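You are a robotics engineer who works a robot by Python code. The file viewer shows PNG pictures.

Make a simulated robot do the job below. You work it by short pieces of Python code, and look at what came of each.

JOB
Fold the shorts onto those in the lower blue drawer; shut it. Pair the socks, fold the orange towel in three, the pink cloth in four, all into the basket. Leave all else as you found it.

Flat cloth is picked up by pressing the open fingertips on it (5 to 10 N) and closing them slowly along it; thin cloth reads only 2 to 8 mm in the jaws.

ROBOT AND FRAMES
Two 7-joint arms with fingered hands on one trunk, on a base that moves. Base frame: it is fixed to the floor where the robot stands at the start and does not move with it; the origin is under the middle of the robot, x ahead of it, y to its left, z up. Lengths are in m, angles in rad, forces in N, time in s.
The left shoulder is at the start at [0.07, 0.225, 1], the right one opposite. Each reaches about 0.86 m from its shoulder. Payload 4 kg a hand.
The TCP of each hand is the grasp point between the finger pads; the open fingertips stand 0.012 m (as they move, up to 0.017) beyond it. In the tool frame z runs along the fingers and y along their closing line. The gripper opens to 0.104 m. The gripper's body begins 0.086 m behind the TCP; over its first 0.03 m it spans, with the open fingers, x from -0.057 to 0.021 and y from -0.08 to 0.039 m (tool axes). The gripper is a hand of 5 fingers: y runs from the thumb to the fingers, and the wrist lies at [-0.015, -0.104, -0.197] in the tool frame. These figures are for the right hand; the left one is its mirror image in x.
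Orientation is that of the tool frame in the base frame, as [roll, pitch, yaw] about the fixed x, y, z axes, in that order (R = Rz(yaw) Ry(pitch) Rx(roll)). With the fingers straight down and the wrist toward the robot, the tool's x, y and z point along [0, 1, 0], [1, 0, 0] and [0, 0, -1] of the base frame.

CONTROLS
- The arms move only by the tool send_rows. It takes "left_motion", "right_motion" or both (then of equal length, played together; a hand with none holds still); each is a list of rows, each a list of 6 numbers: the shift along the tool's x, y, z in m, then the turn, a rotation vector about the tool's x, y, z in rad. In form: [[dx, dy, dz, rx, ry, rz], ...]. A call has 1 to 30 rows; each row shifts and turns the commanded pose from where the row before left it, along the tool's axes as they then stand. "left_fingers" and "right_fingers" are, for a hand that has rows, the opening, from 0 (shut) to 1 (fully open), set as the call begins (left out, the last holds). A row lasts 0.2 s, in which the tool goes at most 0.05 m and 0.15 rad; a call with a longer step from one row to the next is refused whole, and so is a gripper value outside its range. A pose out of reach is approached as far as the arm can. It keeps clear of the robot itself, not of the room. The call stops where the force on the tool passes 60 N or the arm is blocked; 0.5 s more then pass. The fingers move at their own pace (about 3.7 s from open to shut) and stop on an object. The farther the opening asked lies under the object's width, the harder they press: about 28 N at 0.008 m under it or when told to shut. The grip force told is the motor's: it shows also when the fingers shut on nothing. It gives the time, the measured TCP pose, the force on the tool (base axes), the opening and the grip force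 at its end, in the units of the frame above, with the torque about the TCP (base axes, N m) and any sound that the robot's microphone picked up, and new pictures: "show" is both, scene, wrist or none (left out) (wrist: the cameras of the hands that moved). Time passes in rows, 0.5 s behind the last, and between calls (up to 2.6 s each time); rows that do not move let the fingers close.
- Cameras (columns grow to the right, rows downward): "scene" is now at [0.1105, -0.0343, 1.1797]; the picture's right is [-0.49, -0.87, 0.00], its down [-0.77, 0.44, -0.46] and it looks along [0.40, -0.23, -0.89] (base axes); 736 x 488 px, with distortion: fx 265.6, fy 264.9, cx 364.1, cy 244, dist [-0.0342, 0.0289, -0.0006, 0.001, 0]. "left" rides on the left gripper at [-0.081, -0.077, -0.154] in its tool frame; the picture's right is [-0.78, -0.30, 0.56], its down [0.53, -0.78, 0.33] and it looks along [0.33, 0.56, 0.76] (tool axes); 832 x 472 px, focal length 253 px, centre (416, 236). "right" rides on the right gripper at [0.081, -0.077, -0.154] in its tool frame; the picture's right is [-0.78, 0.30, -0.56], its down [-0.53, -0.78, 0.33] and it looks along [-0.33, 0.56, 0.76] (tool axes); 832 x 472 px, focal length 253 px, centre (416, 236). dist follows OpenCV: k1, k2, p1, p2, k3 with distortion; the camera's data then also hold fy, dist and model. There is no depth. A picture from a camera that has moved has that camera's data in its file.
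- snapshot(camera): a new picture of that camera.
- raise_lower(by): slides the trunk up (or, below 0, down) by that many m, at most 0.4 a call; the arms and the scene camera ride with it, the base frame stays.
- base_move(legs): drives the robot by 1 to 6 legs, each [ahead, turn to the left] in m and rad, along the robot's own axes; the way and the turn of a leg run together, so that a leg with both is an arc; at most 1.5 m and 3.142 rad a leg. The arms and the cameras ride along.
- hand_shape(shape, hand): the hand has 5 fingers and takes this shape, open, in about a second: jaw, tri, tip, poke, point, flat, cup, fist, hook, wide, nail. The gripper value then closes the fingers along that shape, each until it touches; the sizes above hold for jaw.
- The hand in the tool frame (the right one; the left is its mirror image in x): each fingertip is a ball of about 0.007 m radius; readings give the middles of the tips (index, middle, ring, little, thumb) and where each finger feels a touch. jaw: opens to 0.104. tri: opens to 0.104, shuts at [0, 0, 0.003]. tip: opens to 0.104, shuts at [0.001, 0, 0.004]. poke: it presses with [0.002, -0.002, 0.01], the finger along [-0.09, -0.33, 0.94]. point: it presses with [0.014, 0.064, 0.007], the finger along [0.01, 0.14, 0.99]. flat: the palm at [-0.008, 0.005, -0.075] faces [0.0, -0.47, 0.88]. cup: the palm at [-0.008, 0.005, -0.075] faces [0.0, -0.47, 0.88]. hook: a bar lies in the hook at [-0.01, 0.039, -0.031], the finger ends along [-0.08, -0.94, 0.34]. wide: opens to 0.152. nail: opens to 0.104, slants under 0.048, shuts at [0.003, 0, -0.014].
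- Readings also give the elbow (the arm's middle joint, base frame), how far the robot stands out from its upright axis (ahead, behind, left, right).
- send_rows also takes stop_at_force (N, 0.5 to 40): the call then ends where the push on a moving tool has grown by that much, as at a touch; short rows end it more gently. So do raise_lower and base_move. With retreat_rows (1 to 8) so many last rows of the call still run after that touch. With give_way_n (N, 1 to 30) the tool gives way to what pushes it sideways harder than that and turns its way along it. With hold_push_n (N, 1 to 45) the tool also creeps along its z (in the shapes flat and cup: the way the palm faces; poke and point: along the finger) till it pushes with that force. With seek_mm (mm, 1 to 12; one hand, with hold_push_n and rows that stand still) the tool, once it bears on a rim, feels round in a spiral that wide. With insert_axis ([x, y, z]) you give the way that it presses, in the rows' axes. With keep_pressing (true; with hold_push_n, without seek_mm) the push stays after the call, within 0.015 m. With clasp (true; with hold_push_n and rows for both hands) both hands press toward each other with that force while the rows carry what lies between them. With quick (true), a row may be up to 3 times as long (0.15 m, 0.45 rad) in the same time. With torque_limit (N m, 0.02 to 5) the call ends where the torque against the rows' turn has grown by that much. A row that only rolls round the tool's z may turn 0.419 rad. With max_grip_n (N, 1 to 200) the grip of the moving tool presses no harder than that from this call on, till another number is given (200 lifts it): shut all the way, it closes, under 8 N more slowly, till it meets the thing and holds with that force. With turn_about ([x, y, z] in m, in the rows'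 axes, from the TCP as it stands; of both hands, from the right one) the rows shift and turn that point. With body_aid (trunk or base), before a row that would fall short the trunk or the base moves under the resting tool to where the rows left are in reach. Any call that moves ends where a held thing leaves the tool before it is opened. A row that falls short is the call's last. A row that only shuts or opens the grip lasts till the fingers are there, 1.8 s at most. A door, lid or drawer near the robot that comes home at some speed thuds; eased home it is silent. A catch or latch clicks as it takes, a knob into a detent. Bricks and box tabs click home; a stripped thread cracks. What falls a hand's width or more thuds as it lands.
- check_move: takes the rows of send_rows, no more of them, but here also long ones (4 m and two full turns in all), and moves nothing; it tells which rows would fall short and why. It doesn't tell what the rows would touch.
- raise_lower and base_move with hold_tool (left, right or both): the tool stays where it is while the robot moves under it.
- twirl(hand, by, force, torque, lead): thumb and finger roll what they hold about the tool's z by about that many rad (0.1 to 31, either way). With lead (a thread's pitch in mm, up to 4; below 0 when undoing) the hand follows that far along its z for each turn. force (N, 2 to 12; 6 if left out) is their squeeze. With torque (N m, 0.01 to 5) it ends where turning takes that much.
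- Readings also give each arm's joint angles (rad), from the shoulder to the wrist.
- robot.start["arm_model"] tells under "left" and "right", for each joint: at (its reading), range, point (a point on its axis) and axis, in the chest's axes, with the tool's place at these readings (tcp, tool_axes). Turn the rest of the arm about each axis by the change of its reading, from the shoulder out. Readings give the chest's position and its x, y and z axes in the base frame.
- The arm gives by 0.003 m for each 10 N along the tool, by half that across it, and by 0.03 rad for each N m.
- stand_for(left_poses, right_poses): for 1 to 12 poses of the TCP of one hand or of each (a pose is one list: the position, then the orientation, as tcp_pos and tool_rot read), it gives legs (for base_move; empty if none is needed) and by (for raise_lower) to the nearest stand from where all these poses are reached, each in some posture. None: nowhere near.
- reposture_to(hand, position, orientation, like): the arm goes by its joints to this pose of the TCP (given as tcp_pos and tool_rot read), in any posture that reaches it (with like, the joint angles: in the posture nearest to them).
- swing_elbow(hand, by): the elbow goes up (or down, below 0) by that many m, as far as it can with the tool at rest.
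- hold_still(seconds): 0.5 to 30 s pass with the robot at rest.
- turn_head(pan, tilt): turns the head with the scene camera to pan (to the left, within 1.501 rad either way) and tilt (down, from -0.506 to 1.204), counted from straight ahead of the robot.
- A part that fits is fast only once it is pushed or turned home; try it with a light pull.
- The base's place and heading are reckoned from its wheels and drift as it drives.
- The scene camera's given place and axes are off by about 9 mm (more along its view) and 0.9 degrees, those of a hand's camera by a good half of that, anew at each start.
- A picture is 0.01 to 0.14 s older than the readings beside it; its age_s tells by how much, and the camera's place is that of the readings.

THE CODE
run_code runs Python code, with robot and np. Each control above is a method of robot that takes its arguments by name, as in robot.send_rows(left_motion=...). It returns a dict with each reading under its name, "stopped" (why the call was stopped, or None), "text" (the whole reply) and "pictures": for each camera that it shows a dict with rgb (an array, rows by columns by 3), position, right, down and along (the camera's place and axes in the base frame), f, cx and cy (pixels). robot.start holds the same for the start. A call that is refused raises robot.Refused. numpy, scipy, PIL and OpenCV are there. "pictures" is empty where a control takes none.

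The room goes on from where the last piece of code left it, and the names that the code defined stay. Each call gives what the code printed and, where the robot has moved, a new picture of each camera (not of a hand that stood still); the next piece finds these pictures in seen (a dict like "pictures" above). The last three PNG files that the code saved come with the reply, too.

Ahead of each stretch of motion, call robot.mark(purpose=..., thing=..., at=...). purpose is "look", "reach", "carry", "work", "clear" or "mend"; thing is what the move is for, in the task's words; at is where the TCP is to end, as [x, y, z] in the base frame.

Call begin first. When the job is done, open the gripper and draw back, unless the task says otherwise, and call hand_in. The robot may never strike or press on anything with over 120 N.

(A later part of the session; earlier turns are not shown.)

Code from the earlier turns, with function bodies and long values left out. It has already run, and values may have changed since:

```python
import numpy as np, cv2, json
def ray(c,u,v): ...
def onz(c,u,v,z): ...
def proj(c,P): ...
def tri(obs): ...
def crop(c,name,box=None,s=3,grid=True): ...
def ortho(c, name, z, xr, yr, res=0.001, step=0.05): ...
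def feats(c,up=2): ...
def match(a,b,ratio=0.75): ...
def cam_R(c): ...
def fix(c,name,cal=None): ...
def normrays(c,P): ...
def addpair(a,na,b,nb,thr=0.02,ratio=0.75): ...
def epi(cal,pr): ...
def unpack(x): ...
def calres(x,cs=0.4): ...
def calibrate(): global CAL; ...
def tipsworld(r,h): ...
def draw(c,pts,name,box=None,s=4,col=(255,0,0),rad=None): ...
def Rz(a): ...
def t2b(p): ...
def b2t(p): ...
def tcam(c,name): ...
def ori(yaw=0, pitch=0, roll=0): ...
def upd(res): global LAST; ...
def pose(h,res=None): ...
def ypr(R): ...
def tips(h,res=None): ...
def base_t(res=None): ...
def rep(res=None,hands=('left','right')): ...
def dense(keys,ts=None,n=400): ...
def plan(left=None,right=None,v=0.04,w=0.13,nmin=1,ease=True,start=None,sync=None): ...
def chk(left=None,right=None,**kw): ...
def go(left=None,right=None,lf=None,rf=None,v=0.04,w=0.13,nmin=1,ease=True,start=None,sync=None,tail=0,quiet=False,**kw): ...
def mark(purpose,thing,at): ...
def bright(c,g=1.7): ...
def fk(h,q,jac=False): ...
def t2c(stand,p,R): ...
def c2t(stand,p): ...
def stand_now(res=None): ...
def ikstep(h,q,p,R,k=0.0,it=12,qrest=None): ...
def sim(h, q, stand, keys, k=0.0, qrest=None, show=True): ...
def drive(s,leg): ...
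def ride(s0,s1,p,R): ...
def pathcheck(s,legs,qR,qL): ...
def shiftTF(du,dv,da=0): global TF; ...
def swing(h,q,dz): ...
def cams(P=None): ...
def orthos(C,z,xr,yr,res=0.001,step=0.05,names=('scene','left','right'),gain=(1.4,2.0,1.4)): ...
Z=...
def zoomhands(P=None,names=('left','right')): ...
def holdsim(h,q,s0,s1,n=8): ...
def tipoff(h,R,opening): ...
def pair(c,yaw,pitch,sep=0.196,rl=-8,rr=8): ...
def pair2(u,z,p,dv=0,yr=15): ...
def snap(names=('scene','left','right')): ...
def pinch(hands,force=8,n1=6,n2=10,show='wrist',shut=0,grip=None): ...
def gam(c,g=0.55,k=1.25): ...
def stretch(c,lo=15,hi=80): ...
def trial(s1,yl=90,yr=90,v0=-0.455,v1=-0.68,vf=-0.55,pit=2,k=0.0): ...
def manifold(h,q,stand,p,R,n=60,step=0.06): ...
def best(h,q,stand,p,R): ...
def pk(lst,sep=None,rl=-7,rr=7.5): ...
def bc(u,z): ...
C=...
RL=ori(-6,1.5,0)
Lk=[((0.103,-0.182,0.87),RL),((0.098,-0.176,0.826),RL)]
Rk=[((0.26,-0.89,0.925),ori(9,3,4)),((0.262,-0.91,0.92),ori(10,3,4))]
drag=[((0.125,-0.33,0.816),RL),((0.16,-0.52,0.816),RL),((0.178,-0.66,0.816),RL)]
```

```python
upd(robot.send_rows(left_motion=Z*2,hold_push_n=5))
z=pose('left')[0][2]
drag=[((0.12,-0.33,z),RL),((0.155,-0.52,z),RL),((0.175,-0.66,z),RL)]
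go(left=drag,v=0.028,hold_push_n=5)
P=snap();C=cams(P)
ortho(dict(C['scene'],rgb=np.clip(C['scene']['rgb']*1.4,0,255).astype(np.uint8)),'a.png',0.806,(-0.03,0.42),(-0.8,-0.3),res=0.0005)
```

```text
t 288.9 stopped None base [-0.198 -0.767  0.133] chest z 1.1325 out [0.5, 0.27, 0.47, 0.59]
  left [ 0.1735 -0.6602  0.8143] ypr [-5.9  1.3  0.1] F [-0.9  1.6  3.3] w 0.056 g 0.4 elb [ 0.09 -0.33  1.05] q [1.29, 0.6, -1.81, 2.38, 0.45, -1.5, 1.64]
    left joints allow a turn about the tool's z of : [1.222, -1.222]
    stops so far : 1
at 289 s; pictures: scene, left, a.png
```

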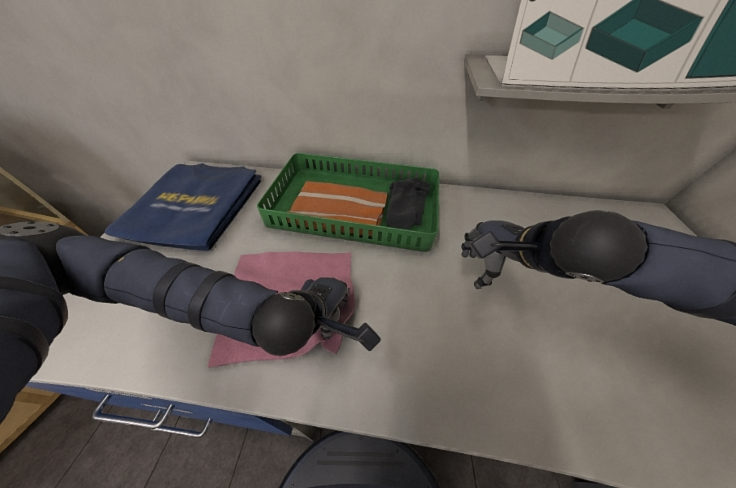

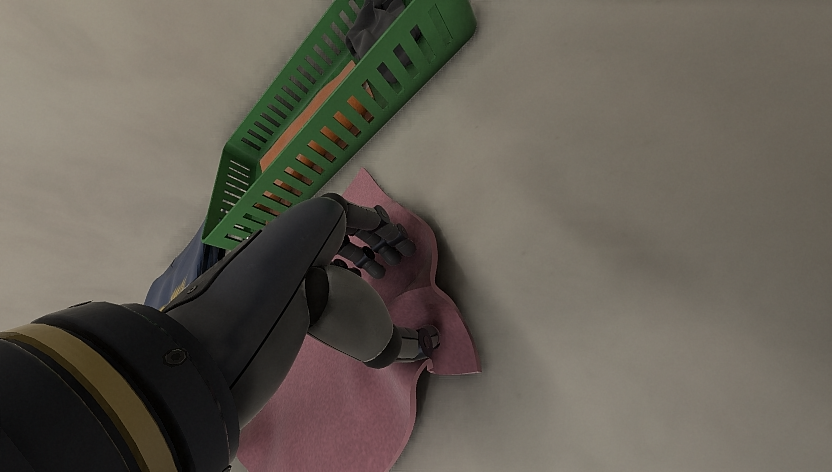

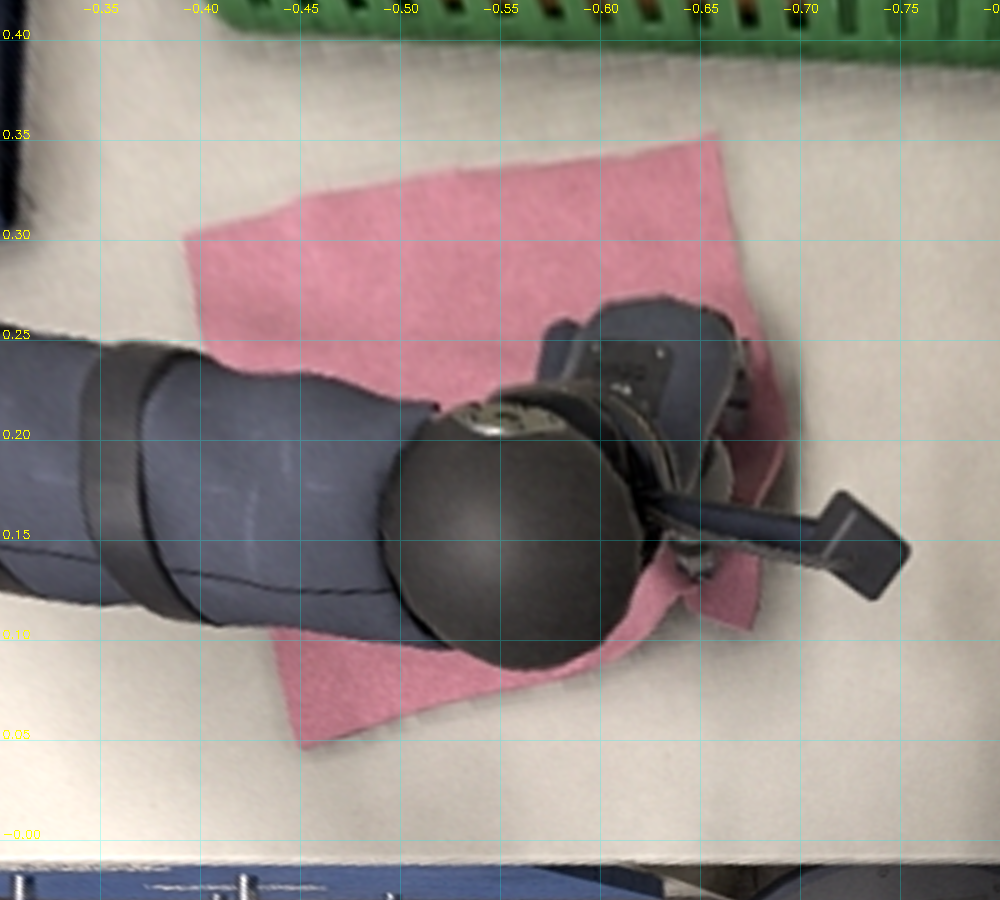

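```python
pl,Rl=pose('left')
Lk=[(pl+[0,0.005,0.04],Rl),((0.18,-0.56,0.89),ori(3,1.5,-3)),((0.18,-0.45,0.89),ori(12,1.5,-5))]
Rk=[((0.257,-0.89,0.92),ori(10,3,4)),((0.235,-0.80,0.905),ori(11,2,4)),((0.215,-0.70,0.89),ori(12,1.5,5))]
if chk(left=Lk,right=Rk):
    mark('reach','pink cloth',[0.2,-0.56,0.82])
    go(left=Lk,right=Rk,lf=0.5,rf=0.5)
    P=snap();C=cams(P)
    orthos(C,0.805,(0.0,0.40),(-0.78,-0.33),res=0.0005,gain=(1.4,1.8,1.3))
```

```text
8 rows; left hand would fall short: row 5 (row 5: joint 4 at its end (1 is at the shoulder); short by 0.029 m and 0.052 rad; another posture of the arm reaches the last pose; with body_aid the robot looks for a place from which the rows are in reach)
at 289 s; pictures: scene
```

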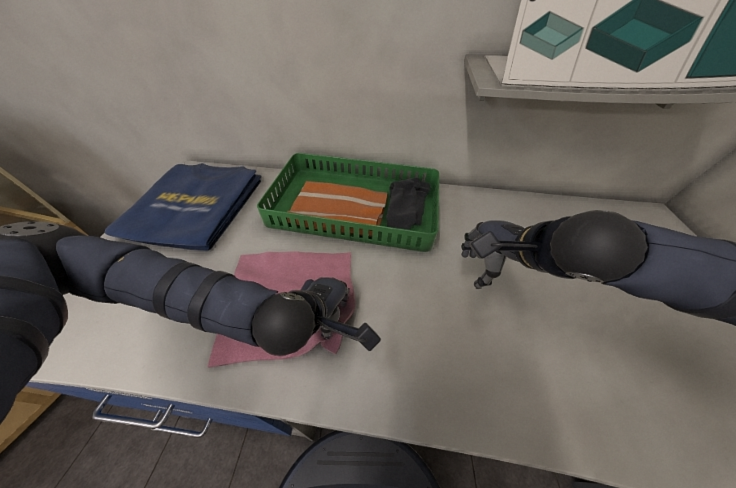

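```python
Lk=[(pl+[0.004,0.005,0.032],Rl),((0.20,-0.56,0.862),ori(0,-2,-3)),((0.182,-0.447,0.858),ori(12,0,-5))]
if chk(left=Lk,right=Rk):
    mark('reach','pink cloth',[0.2,-0.56,0.82])
    go(left=Lk,right=Rk,lf=0.5,rf=0.5)
    P=snap();C=cams(P)
    orthos(C,0.805,(0.0,0.40),(-0.78,-0.33),res=0.0005,gain=(1.4,1.8,1.3))
```

```text
8 rows; every row is in reach
t 290.0 stopped stopped in row 3 (left hand): the held thing left the tool; the commanded pose is now the measured one base [-0.198 -0.767  0.133] chest z 1.1321 out [0.5, 0.27, 0.49, 0.56]
  left [ 0.1853 -0.6356  0.8519] ypr [-5.1  0.7 -0.8] F [ 1.1 -2.3 -0.2] w 0.0515 g 0.1 elb [ 0.07 -0.3   1.08] q [1.38, 0.72, -1.74, 2.42, 0.6, -1.45, 1.58]
  right [ 0.2513 -0.8653  0.9179] ypr [10.1  2.9  4.2] F [-1.  -2.3 -0.8] w 0.0505 g 0.0 elb [ 0.12 -1.22  1.07] q [1.19, 1.0, -1.26, 2.46, 0.76, -1.5, 1.37]
    left joints allow a turn about the tool's z of : [4.363, -1.396]
    right joints allow a turn about the tool's z of : [1.396, -4.363]
    stops so far : 1
    stopped in row 3 (left hand) : the held thing left the tool; the commanded pose is now the measured one
at 290 s; pictures: scene, right, left, a.png, b.png, c.png
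```

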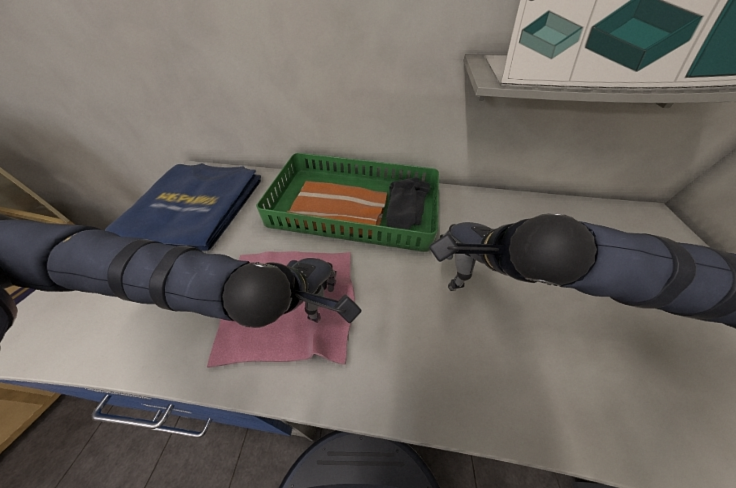

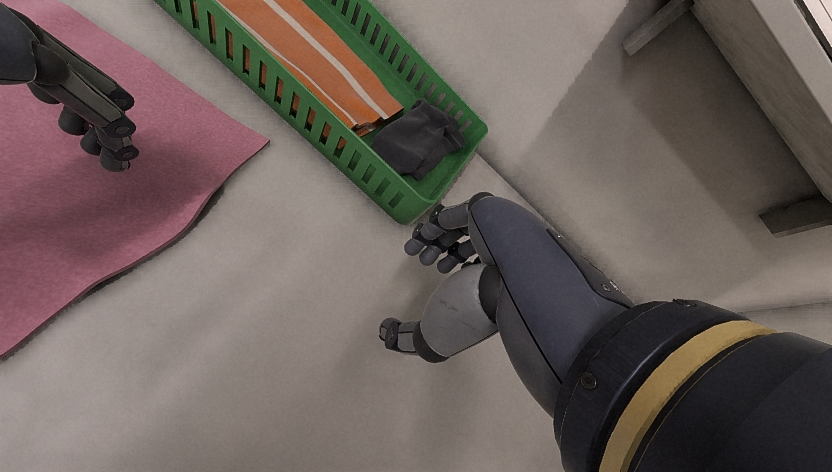

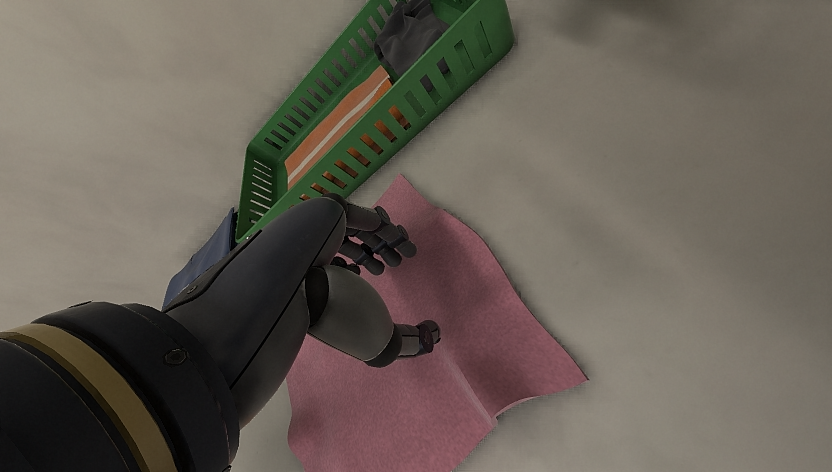

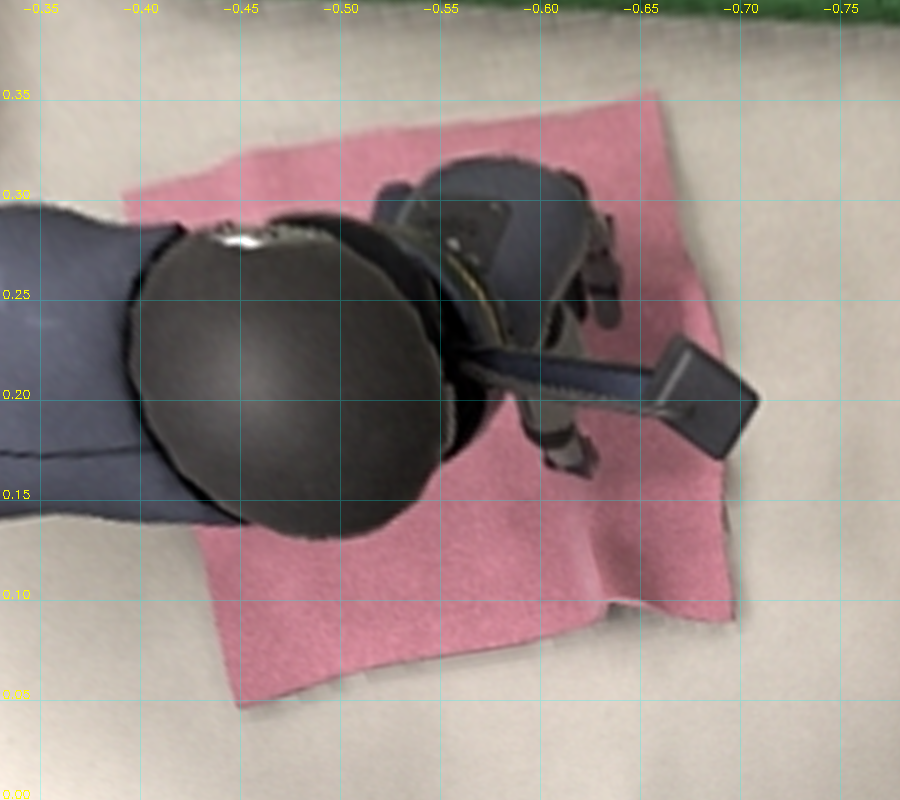

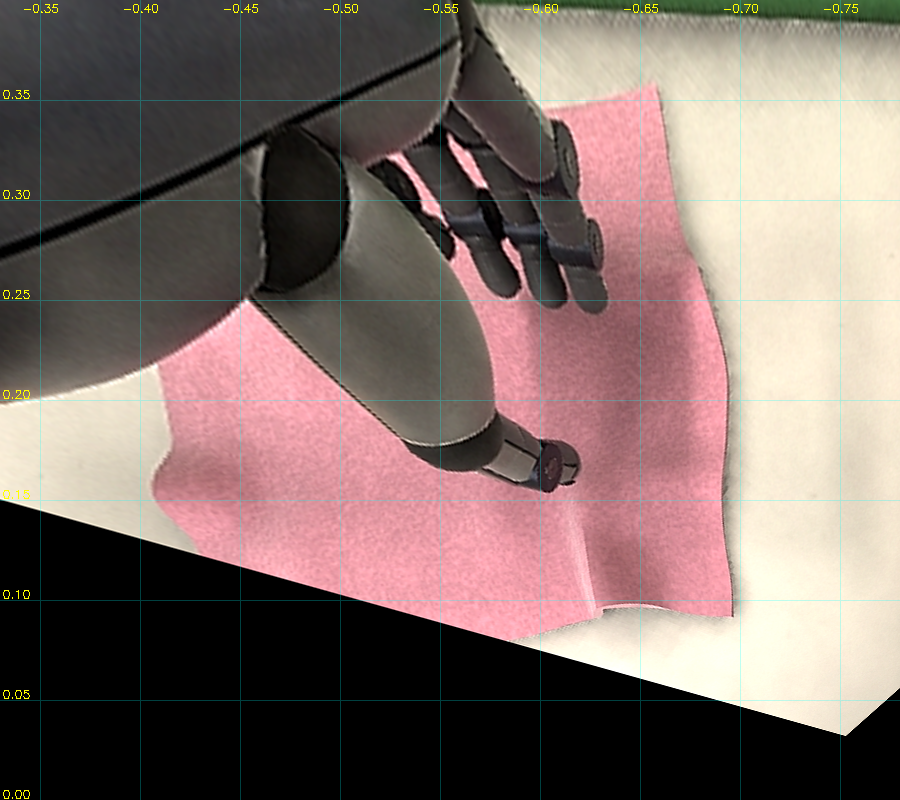

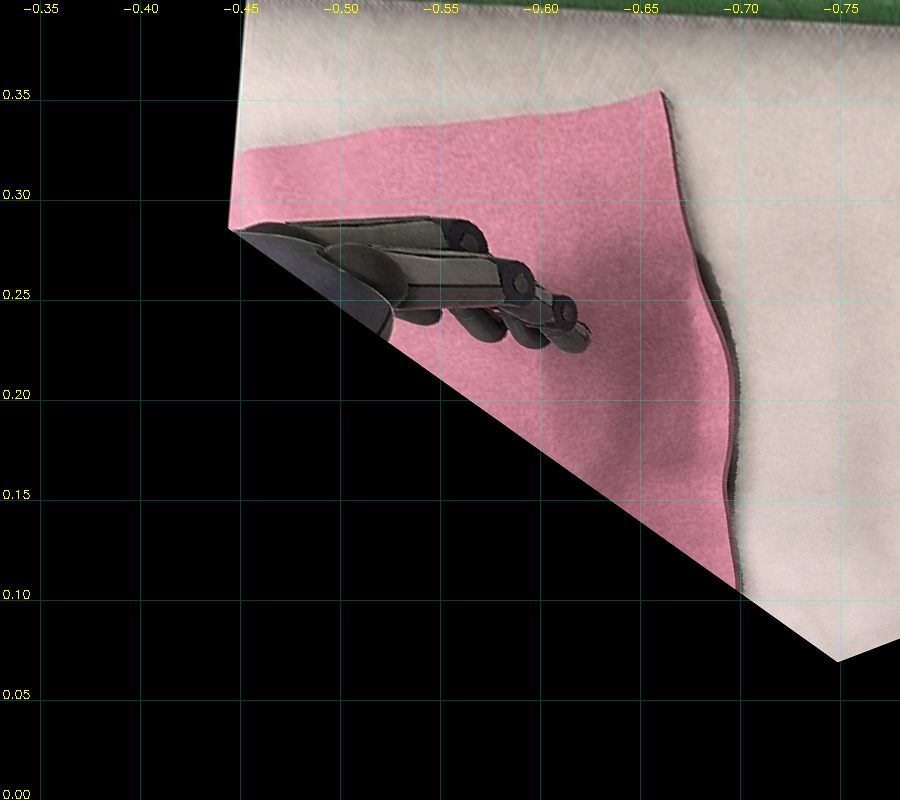

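```python
RL=ori(11.5,1.5,-5);RR=ori(10,1.5,5)
Lk=[((0.20,-0.55,0.862),ori(1,-2,-3)),((0.184,-0.457,0.85),ori(10.5,0.5,-5)),((0.181,-0.448,0.824),RL)]
Rk=[((0.235,-0.78,0.895),ori(10,2,4)),((0.221,-0.675,0.858),RR),((0.2195,-0.660,0.824),RR)]
if chk(left=Lk,right=Rk):
    mark('reach','pink cloth',[0.2,-0.554,0.82])
    go(left=Lk,right=Rk,lf=0.5,rf=0.5)
    P=snap();C=cams(P)
    orthos(C,0.805,(0.0,0.40),(-0.78,-0.33),res=0.0005,gain=(1.8,1.3),names=('left','right'))
    print(np.round(tips('left'),3),np.round(tips('right'),3))
```

```text
8 rows; every row is in reach
t 292.1 stopped None base [-0.198 -0.767  0.133] chest z 1.1318 out [0.49, 0.27, 0.61, 0.35]
  left [ 0.181  -0.447   0.8238] ypr [11.2  1.7 -5.2] F [ 2.  -1.1 -0.1] w 0.0515 g 0.0 elb [-0.12 -0.21  1.1 ] q [1.3, 1.37, -1.77, 2.4, 0.5, -1.03, 1.46]
  right [ 0.2193 -0.6589  0.8238] ypr [10.1  1.7  4.8] F [ 0.1 -1.7  0.7] w 0.0505 g 0.0 elb [ 0.2  -1.01  0.98] q [1.1, 0.27, -1.53, 2.06, 0.44, -1.69, 1.65]
    left joints allow a turn about the tool's z of : [0.698, -1.745]
    right joints allow a turn about the tool's z of : [1.396, -4.363]
    stops so far : 1
[[ 0.214 -0.447  0.821]
 [ 0.211 -0.43   0.82 ]
 [ 0.21  -0.414  0.822]
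 [ 0.206 -0.398  0.834]
 [ 0.148 -0.454  0.82 ]] [[ 0.251 -0.647  0.821]
 [ 0.254 -0.663  0.82 ]
 [ 0.256 -0.679  0.823]
 [ 0.261 -0.696  0.833]
 [ 0.186 -0.665  0.82 ]]
at 292 s; pictures: scene, right, left, a.png, b.png
```

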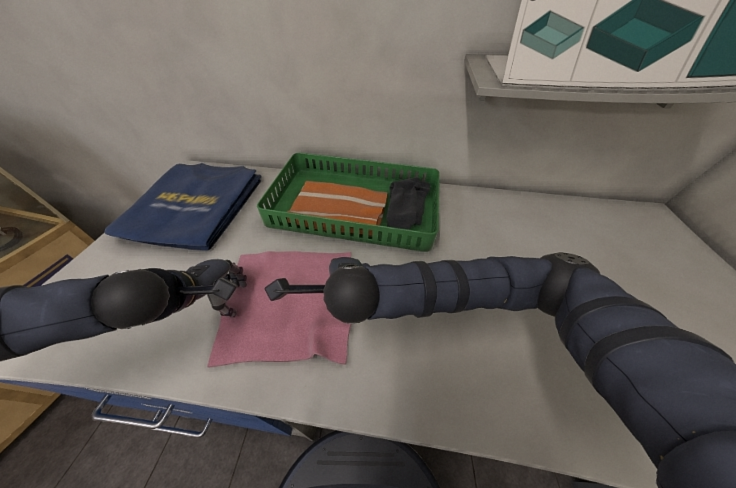

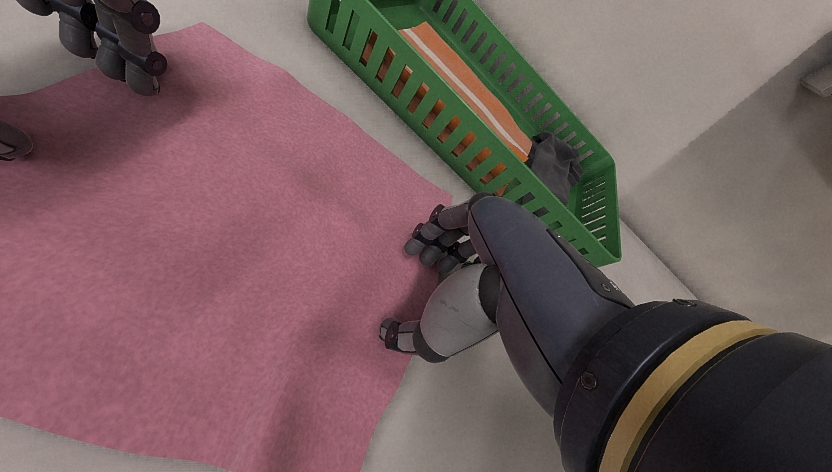

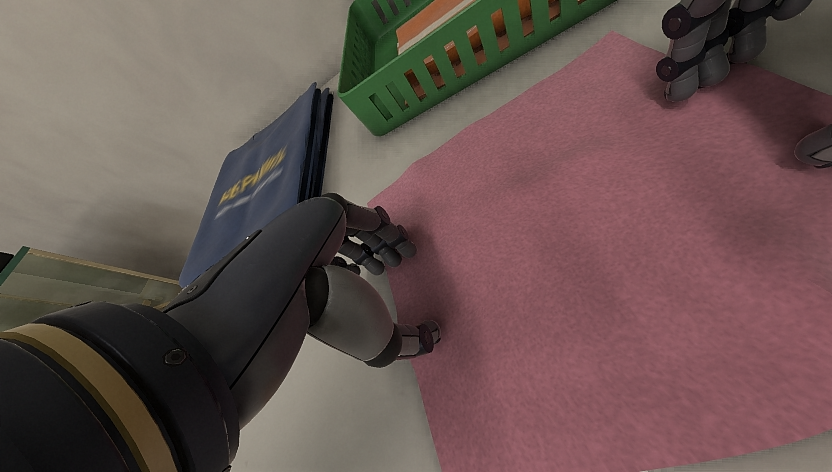

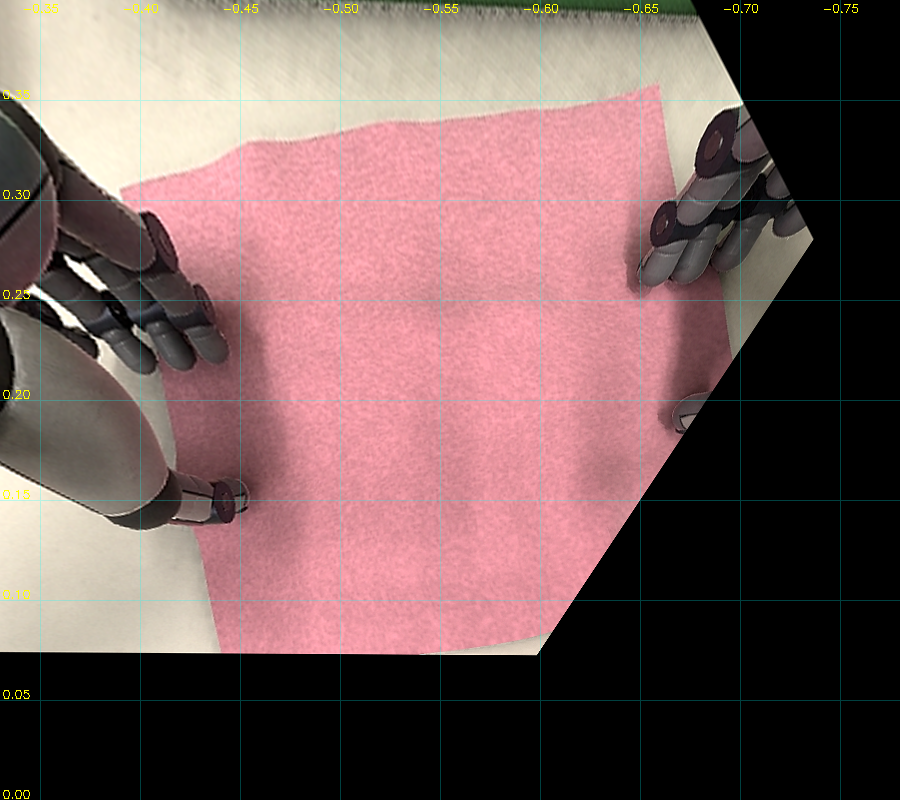

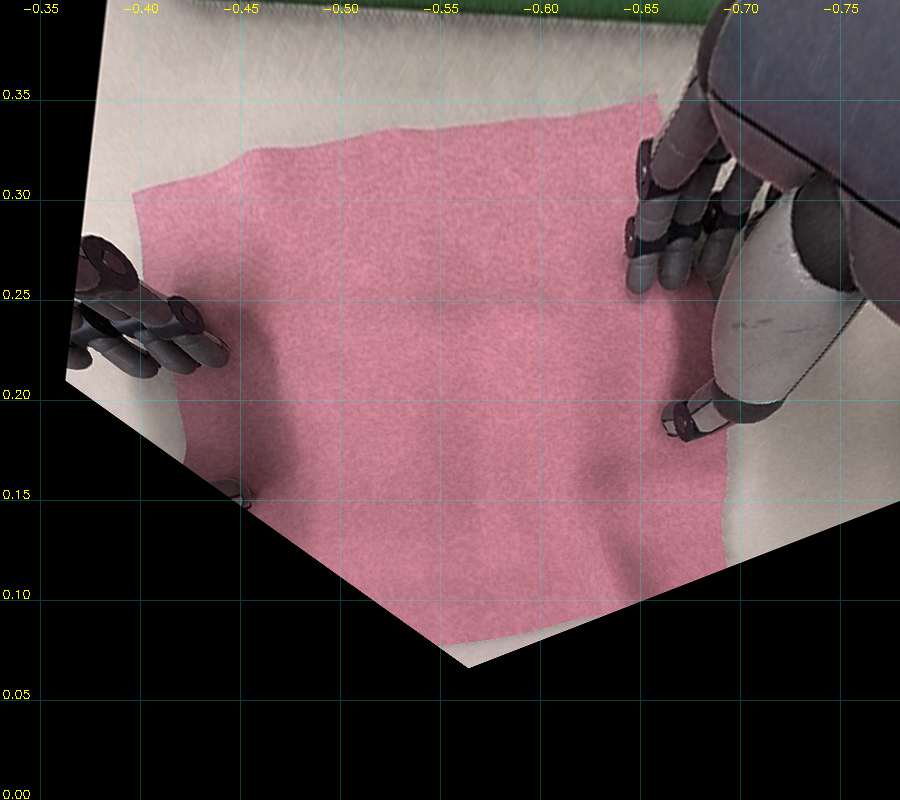

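```python
mark('work','pink cloth',[0.2,-0.554,0.815])
pinch(['left','right'],force=8,n1=8,n2=10,grip=200)
```

```text
t 294.2 stopped None base [-0.198 -0.767  0.133] chest z 1.1318 out [0.5, 0.27, 0.61, 0.35]
  left [ 0.1811 -0.4478  0.815 ] ypr [11.1  1.8 -5.1] F [ 0.6 -0.8  7.2] w 0.0515 g 0.0 elb [-0.12 -0.21  1.1 ] q [1.27, 1.35, -1.77, 2.38, 0.47, -1.02, 1.48]
  right [ 0.2197 -0.6577  0.8147] ypr [10.1  1.6  5. ] F [-0.7 -1.6  7.9] w 0.0522 g 0.1 elb [ 0.19 -1.01  0.98] q [1.08, 0.27, -1.54, 2.04, 0.42, -1.67, 1.65]
    left_mean force : [-0.05, -0.54, 4.76]
    right_mean force : [-0.69, -1.23, 4.31]
    left joints allow a turn about the tool's z of : [0.698, -1.745]
    right joints allow a turn about the tool's z of : [1.396, -1.396]
    stops so far : 1
left [[0.2145, -0.4476, 0.8124], [0.2115, -0.4311, 0.8115], [0.21, -0.4148, 0.8138], [0.2063, -0.3992, 0.8251], [0.1479, -0.4539, 0.8112]]
right [[0.2509, -0.646, 0.8123], [0.254, -0.6623, 0.8112], [0.2565, -0.6781, 0.814], [0.2617, -0.6944, 0.824], [0.1868, -0.6642, 0.8112]]
t 298.9 stopped None base [-0.198 -0.767  0.133] chest z 1.1318 out [0.47, 0.27, 0.61, 0.35]
  left [ 0.1817 -0.45    0.8161] ypr [11.5  1.7 -5.2] F [ 1.5 -3.7  8.5] w 0.0 g 27.8 elb [-0.12 -0.21  1.1 ] q [1.27, 1.35, -1.77, 2.38, 0.47, -1.03, 1.48]
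  right [ 0.2188 -0.6585  0.8172] ypr [10.   1.5  5. ] F [ 0.3 -1.9  8. ] w 0.0 g 27.9 elb [ 0.19 -1.01  0.98] q [1.08, 0.27, -1.54, 2.05, 0.42, -1.68, 1.65]
    left_mean force : [1.14, -3.9, 8.38]
    right_mean force : [-1.33, -0.66, 8.4]
    left joints allow a turn about the tool's z of : [0.698, -1.745]
    right joints allow a turn about the tool's z of : [1.396, -1.396]
    stops so far : 1
at 299 s; pictures: scene, right, left, z.png
```

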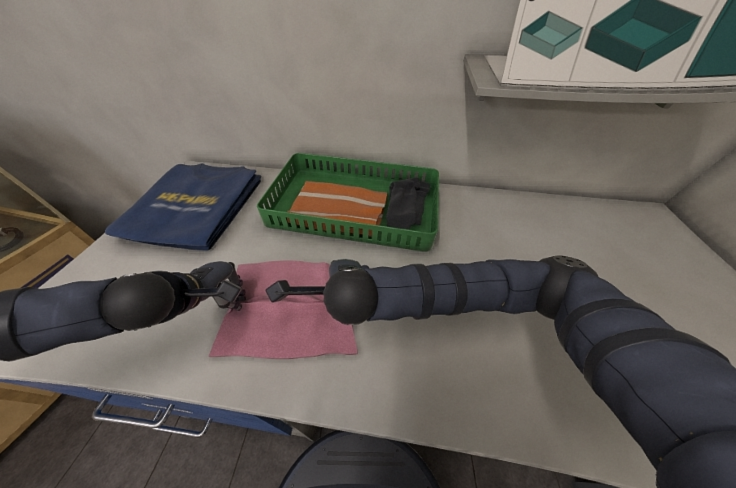

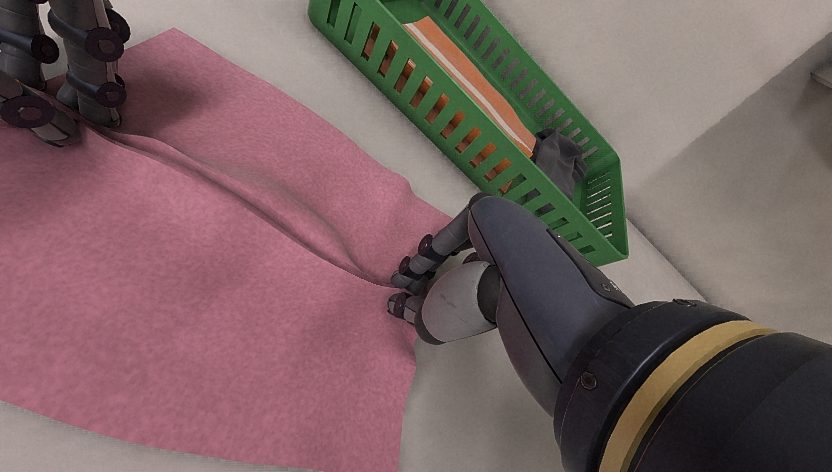

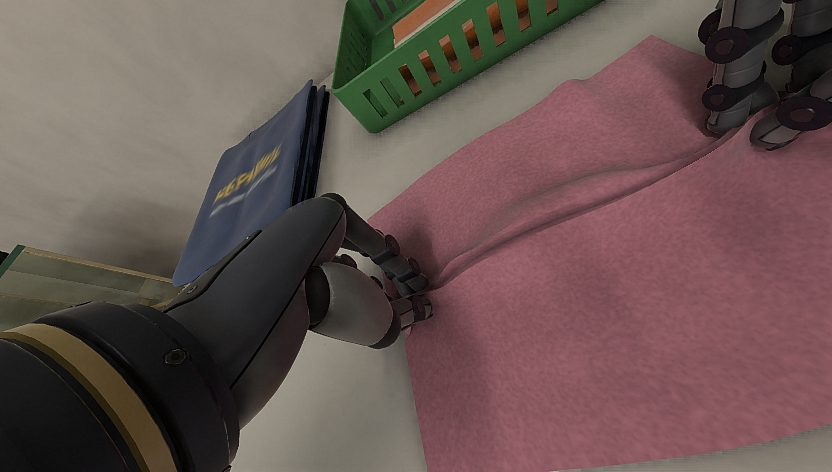

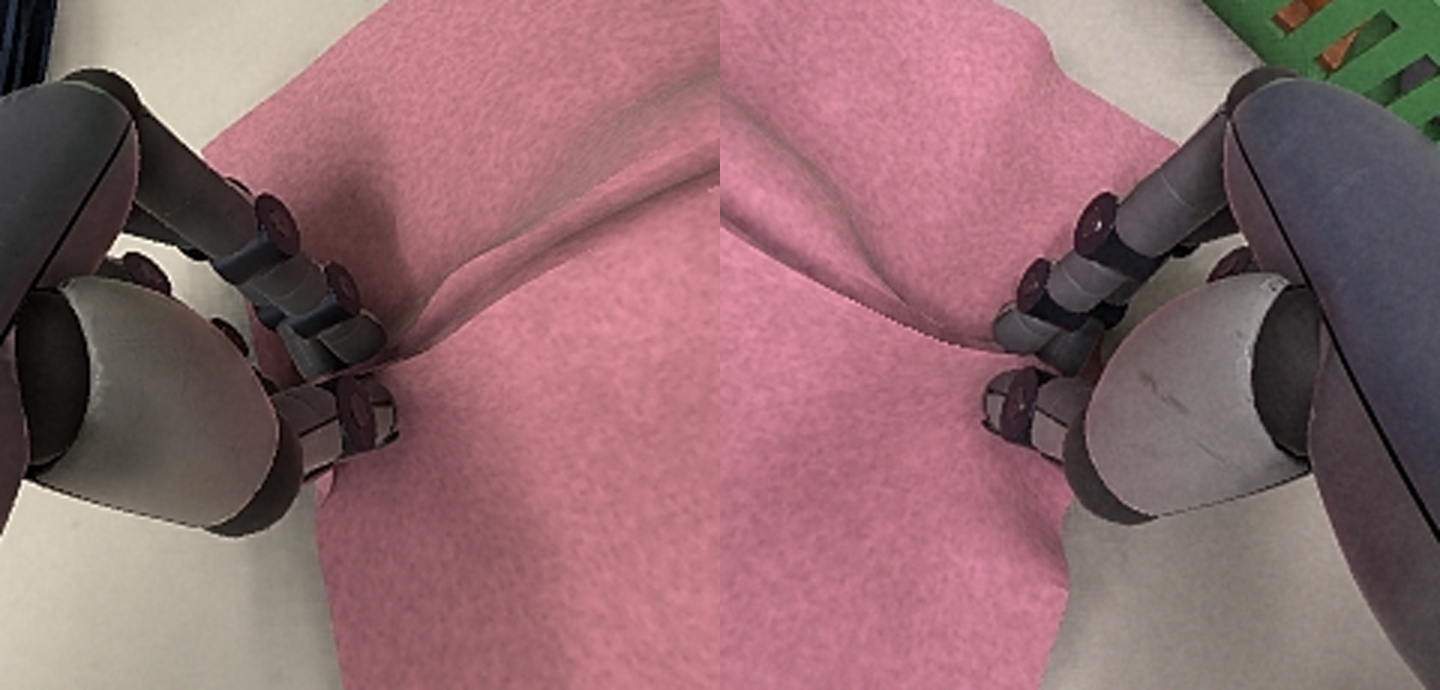

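```python
pl,Rl=pose('left');pr,Rr_=pose('right');SEP=np.linalg.norm((pl-pr)[:2])+0.002;c0=(pl+pr)/2;print(SEP,c0)
Lk,Rk=pk([(c0+[0.012,0.001,0.04],10,1),(c0+[0.07,0.0,0.115],9.5,1),((0.335,-0.555,0.958),9,4)],rl=-5,rr=5)
if chk(left=Lk,right=Rk,v=0.025):
    mark('work','pink cloth',[0.335,-0.555,0.958])
    go(left=Lk,right=Rk,v=0.025,tail=2)
    P=snap();C=cams(P)
    crop(dict(C['scene'],rgb=np.clip(C['scene']['rgb']*1.4,0,255).astype(np.uint8)),'a.png',(190,150,400,290),6)
```

```text
0.2137955854119723 [ 0.20026596 -0.55421647  0.81665   ]
10 rows; every row is in reach
t 301.6 stopped None base [-0.198 -0.767  0.133] chest z 1.1327 out [0.6, 0.27, 0.58, 0.36]
  left [ 0.3185 -0.4475  0.9525] ypr [ 9.2  3.8 -5. ] F [-1.1 -3.8  0.1] w 0.0 g 27.9 elb [-0.03 -0.23  1.13] q [1.58, 1.11, -1.56, 2.04, 1.01, -1.14, 1.11]
  right [ 0.3528 -0.6601  0.9544] ypr [9.2 4.  5. ] F [-1.6  1.1 -0.5] w 0.0 g 27.3 elb [ 0.22 -1.01  1.06] q [1.33, 0.28, -1.26, 1.78, 0.7, -1.61, 1.32]
    left_mean force : [-1.27, -2.61, -0.36]
    right_mean force : [-0.34, 0.56, -0.53]
    left joints allow a turn about the tool's z of : [3.665, -2.443]
    right joints allow a turn about the tool's z of : [2.094, -3.142]
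    stops so far : 1
at 303 s; pictures: scene, right, left, a.png
```

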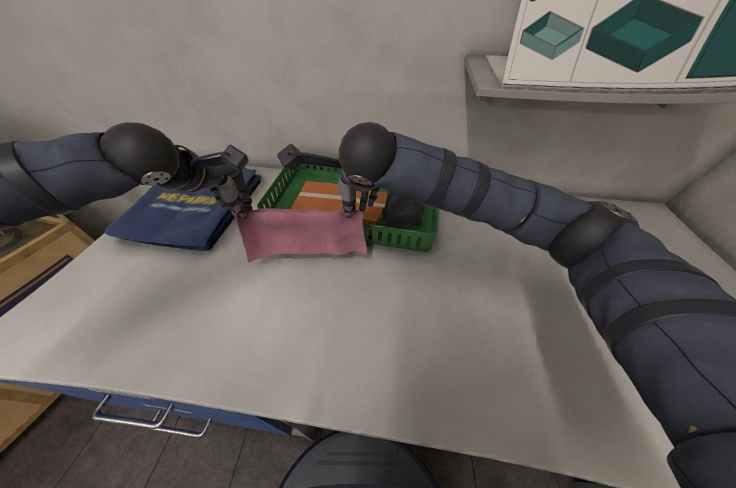

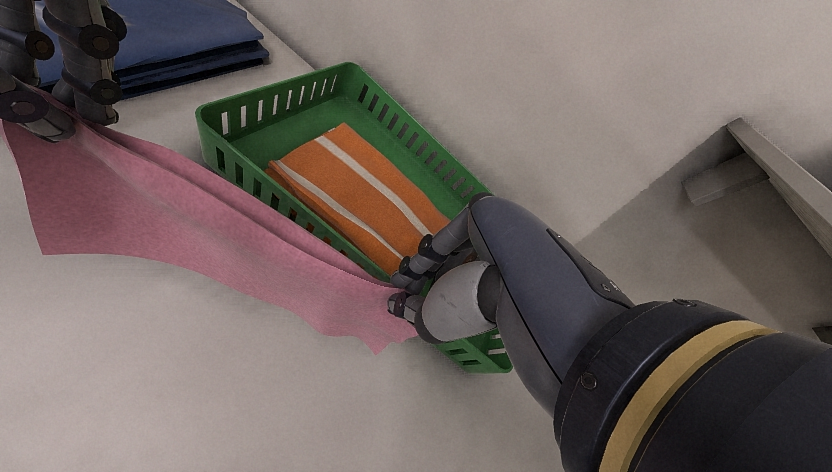

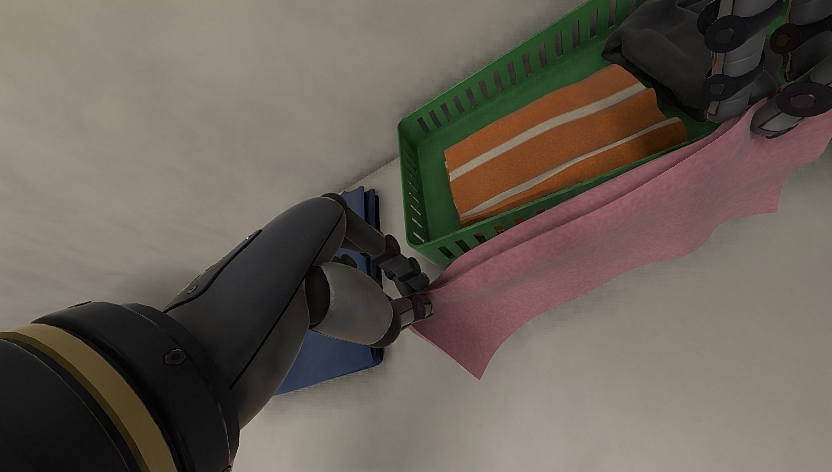

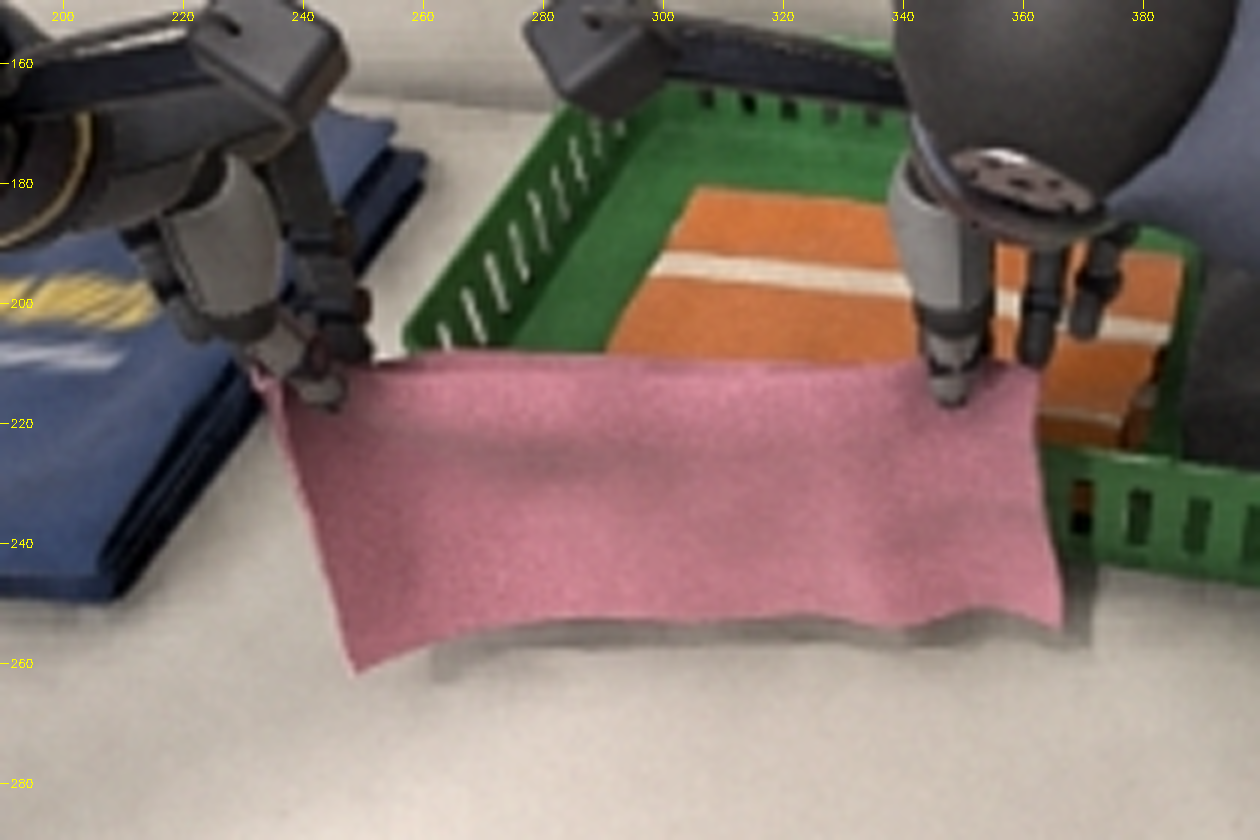

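```python
print(tri([(C['scene'],249,261.5),(C['left'],479,379),(C['right'],42,254)]))
print(tri([(C['scene'],366.5,254),(C['left'],777,211),(C['right'],376,355)]))
SEP-=0.002
Lk,Rk=pk([((0.325,-0.556,0.93),9,4),((0.29,-0.561,0.893),9,6),((0.235,-0.57,0.846),9,8),((0.205,-0.575,0.826),9,8)],rl=-5,rr=5)
chk(left=Lk,right=Rk,v=0.02)
```

```text
(array([ 0.26144742, -0.44491047,  0.84122648]), [0.0007021012962929604, 0.0011687396582692466, 0.0014164013665672803])
(array([ 0.33058919, -0.70163625,  0.83566915]), [0.0011406978971488673, 0.001192970757975079, 0.0010469199442958135])
11 rows; every row is in reach
at 304 s; pictures: scene
```

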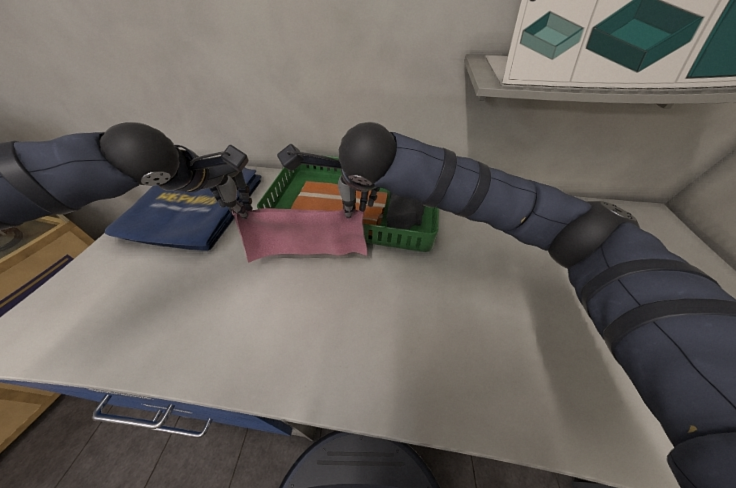

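```python
Lk,Rk=pk([((0.345,-0.555,0.936),2,28)],rl=-5,rr=5)
if chk(left=Lk,right=Rk,v=0.02,w=0.1):
    mark('work','pink cloth',[0.345,-0.555,0.936])
    go(left=Lk,right=Rk,v=0.02,w=0.1)
    P=snap();C=cams(P)
    crop(dict(C['scene'],rgb=np.clip(C['scene']['rgb']*1.4,0,255).astype(np.uint8)),'a.png',(190,150,400,290),6)
```

```text
6 rows; every row is in reach
t 306.0 stopped None base [-0.198 -0.767  0.133] chest z 1.1316 out [0.61, 0.27, 0.6, 0.35]
  left [ 0.3417 -0.4489  0.936 ] ypr [ 1.8 27.9 -5. ] F [-1.   0.1  0.3] w 0.0 g 28.4 elb [-0.07 -0.21  1.1 ] q [1.34, 1.22, -1.55, 2.14, 0.32, -0.79, 1.38]
  right [ 0.3479 -0.6606  0.9361] ypr [ 2. 28.  5.] F [-0.2 -2.  -0.3] w 0.0 g 28.0 elb [ 0.22 -1.    1.04] q [1.27, 0.27, -1.51, 1.96, 0.15, -1.71, 1.62]
    left joints allow a turn about the tool's z of : [0.524, -2.094]
    right joints allow a turn about the tool's z of : [1.222, -1.571]
    stops so far : 1
at 307 s; pictures: scene, right, left, a.png
```

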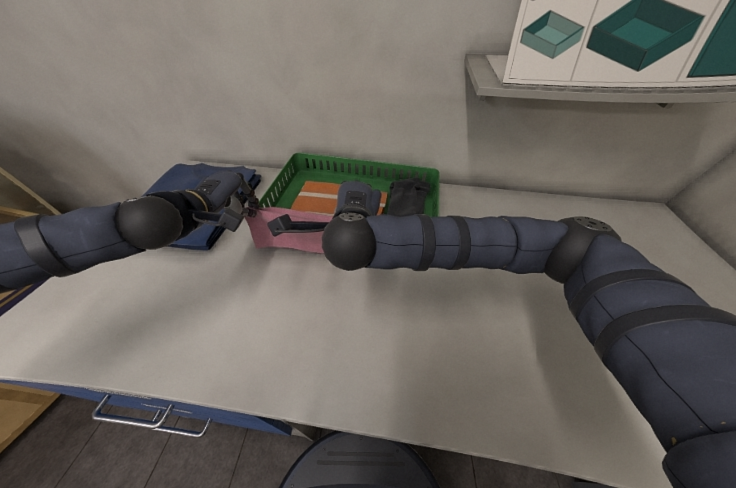

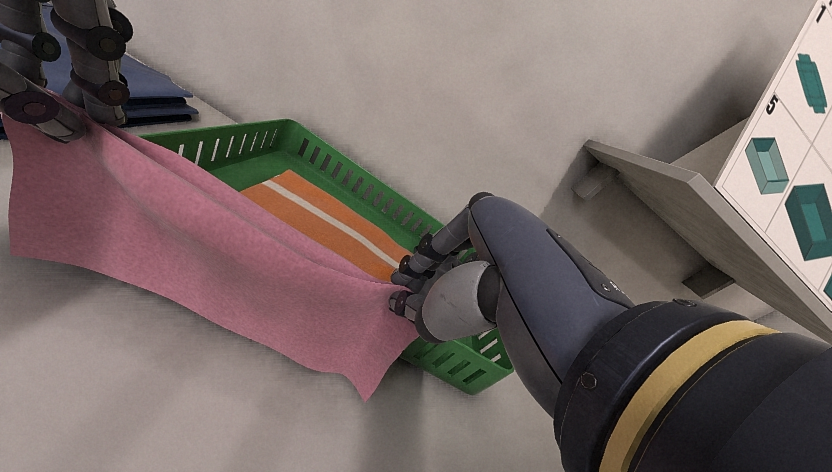

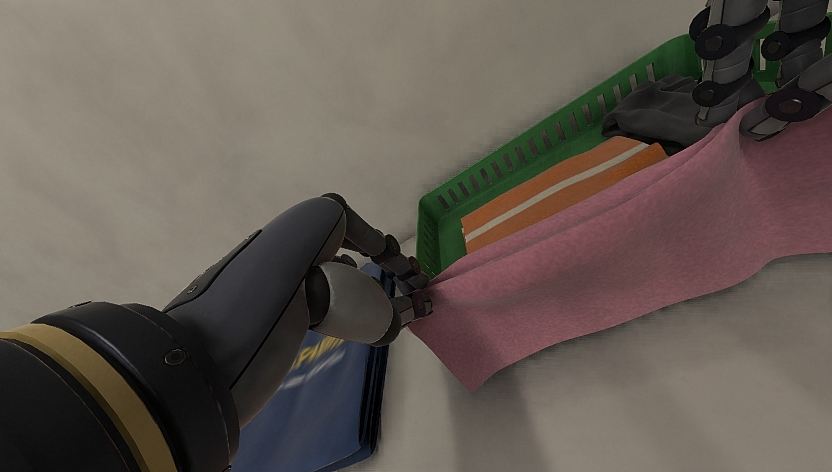

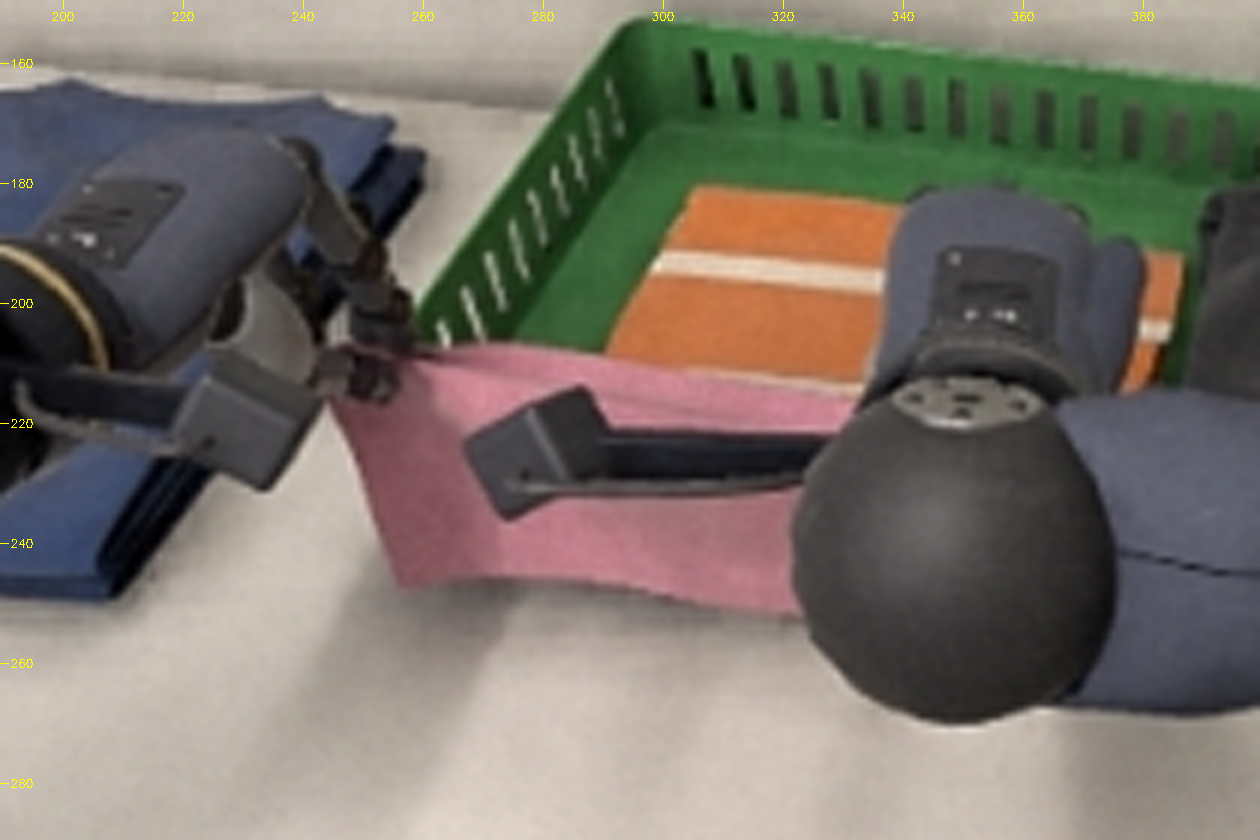

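```python
nl=tri([(C['scene'],256.5,247.5),(C['left'],473,391),(C['right'],10,255)]);print(nl)
Lk,Rk=pk([((0.332,-0.555,0.921),2,28),((0.29,-0.555,0.903),1.5,24),((0.232,-0.555,0.852),1,13),((0.197,-0.555,0.826),1,8)],rl=-5,rr=5)
if nl[0][0]>0.31 and chk(left=Lk,right=Rk,v=0.02):
    mark('work','pink cloth',[0.197,-0.555,0.826])
    go(left=Lk,right=Rk,v=0.018)
    P=snap();C=cams(P)
    orthos(C,0.808,(0.1,0.42),(-0.76,-0.36),res=0.0005,gain=(1.8,1.3),names=('left','right'))
```

```text
(array([ 0.32638033, -0.42691273,  0.81060251]), [0.0015966007221248472, 0.0006961043377464843, 0.0009130230586738766])
11 rows; every row is in reach
t 310.0 stopped None base [-0.198 -0.767  0.133] chest z 1.132 out [0.47, 0.27, 0.62, 0.32]
  left [ 0.1946 -0.4494  0.8251] ypr [ 1.   8.2 -5. ] F [ 0.8 -2.7 -0.2] w 0.0 g 28.1 elb [-0.14 -0.2   1.1 ] q [1.15, 1.41, -1.66, 2.36, 0.38, -0.82, 1.33]
  right [ 0.1997 -0.6608  0.8276] ypr [0.9 8.1 4.8] F [ 0.9 -0.7  4.5] w 0.0 g 28.3 elb [ 0.18 -0.98  0.96] q [1.02, 0.18, -1.57, 2.1, 0.24, -1.93, 1.78]
    left joints allow a turn about the tool's z of : [0.349, -1.92]
    right joints allow a turn about the tool's z of : [0.873, -1.745]
    stops so far : 1
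at 310 s; pictures: scene, right, left, a.png, b.png
```

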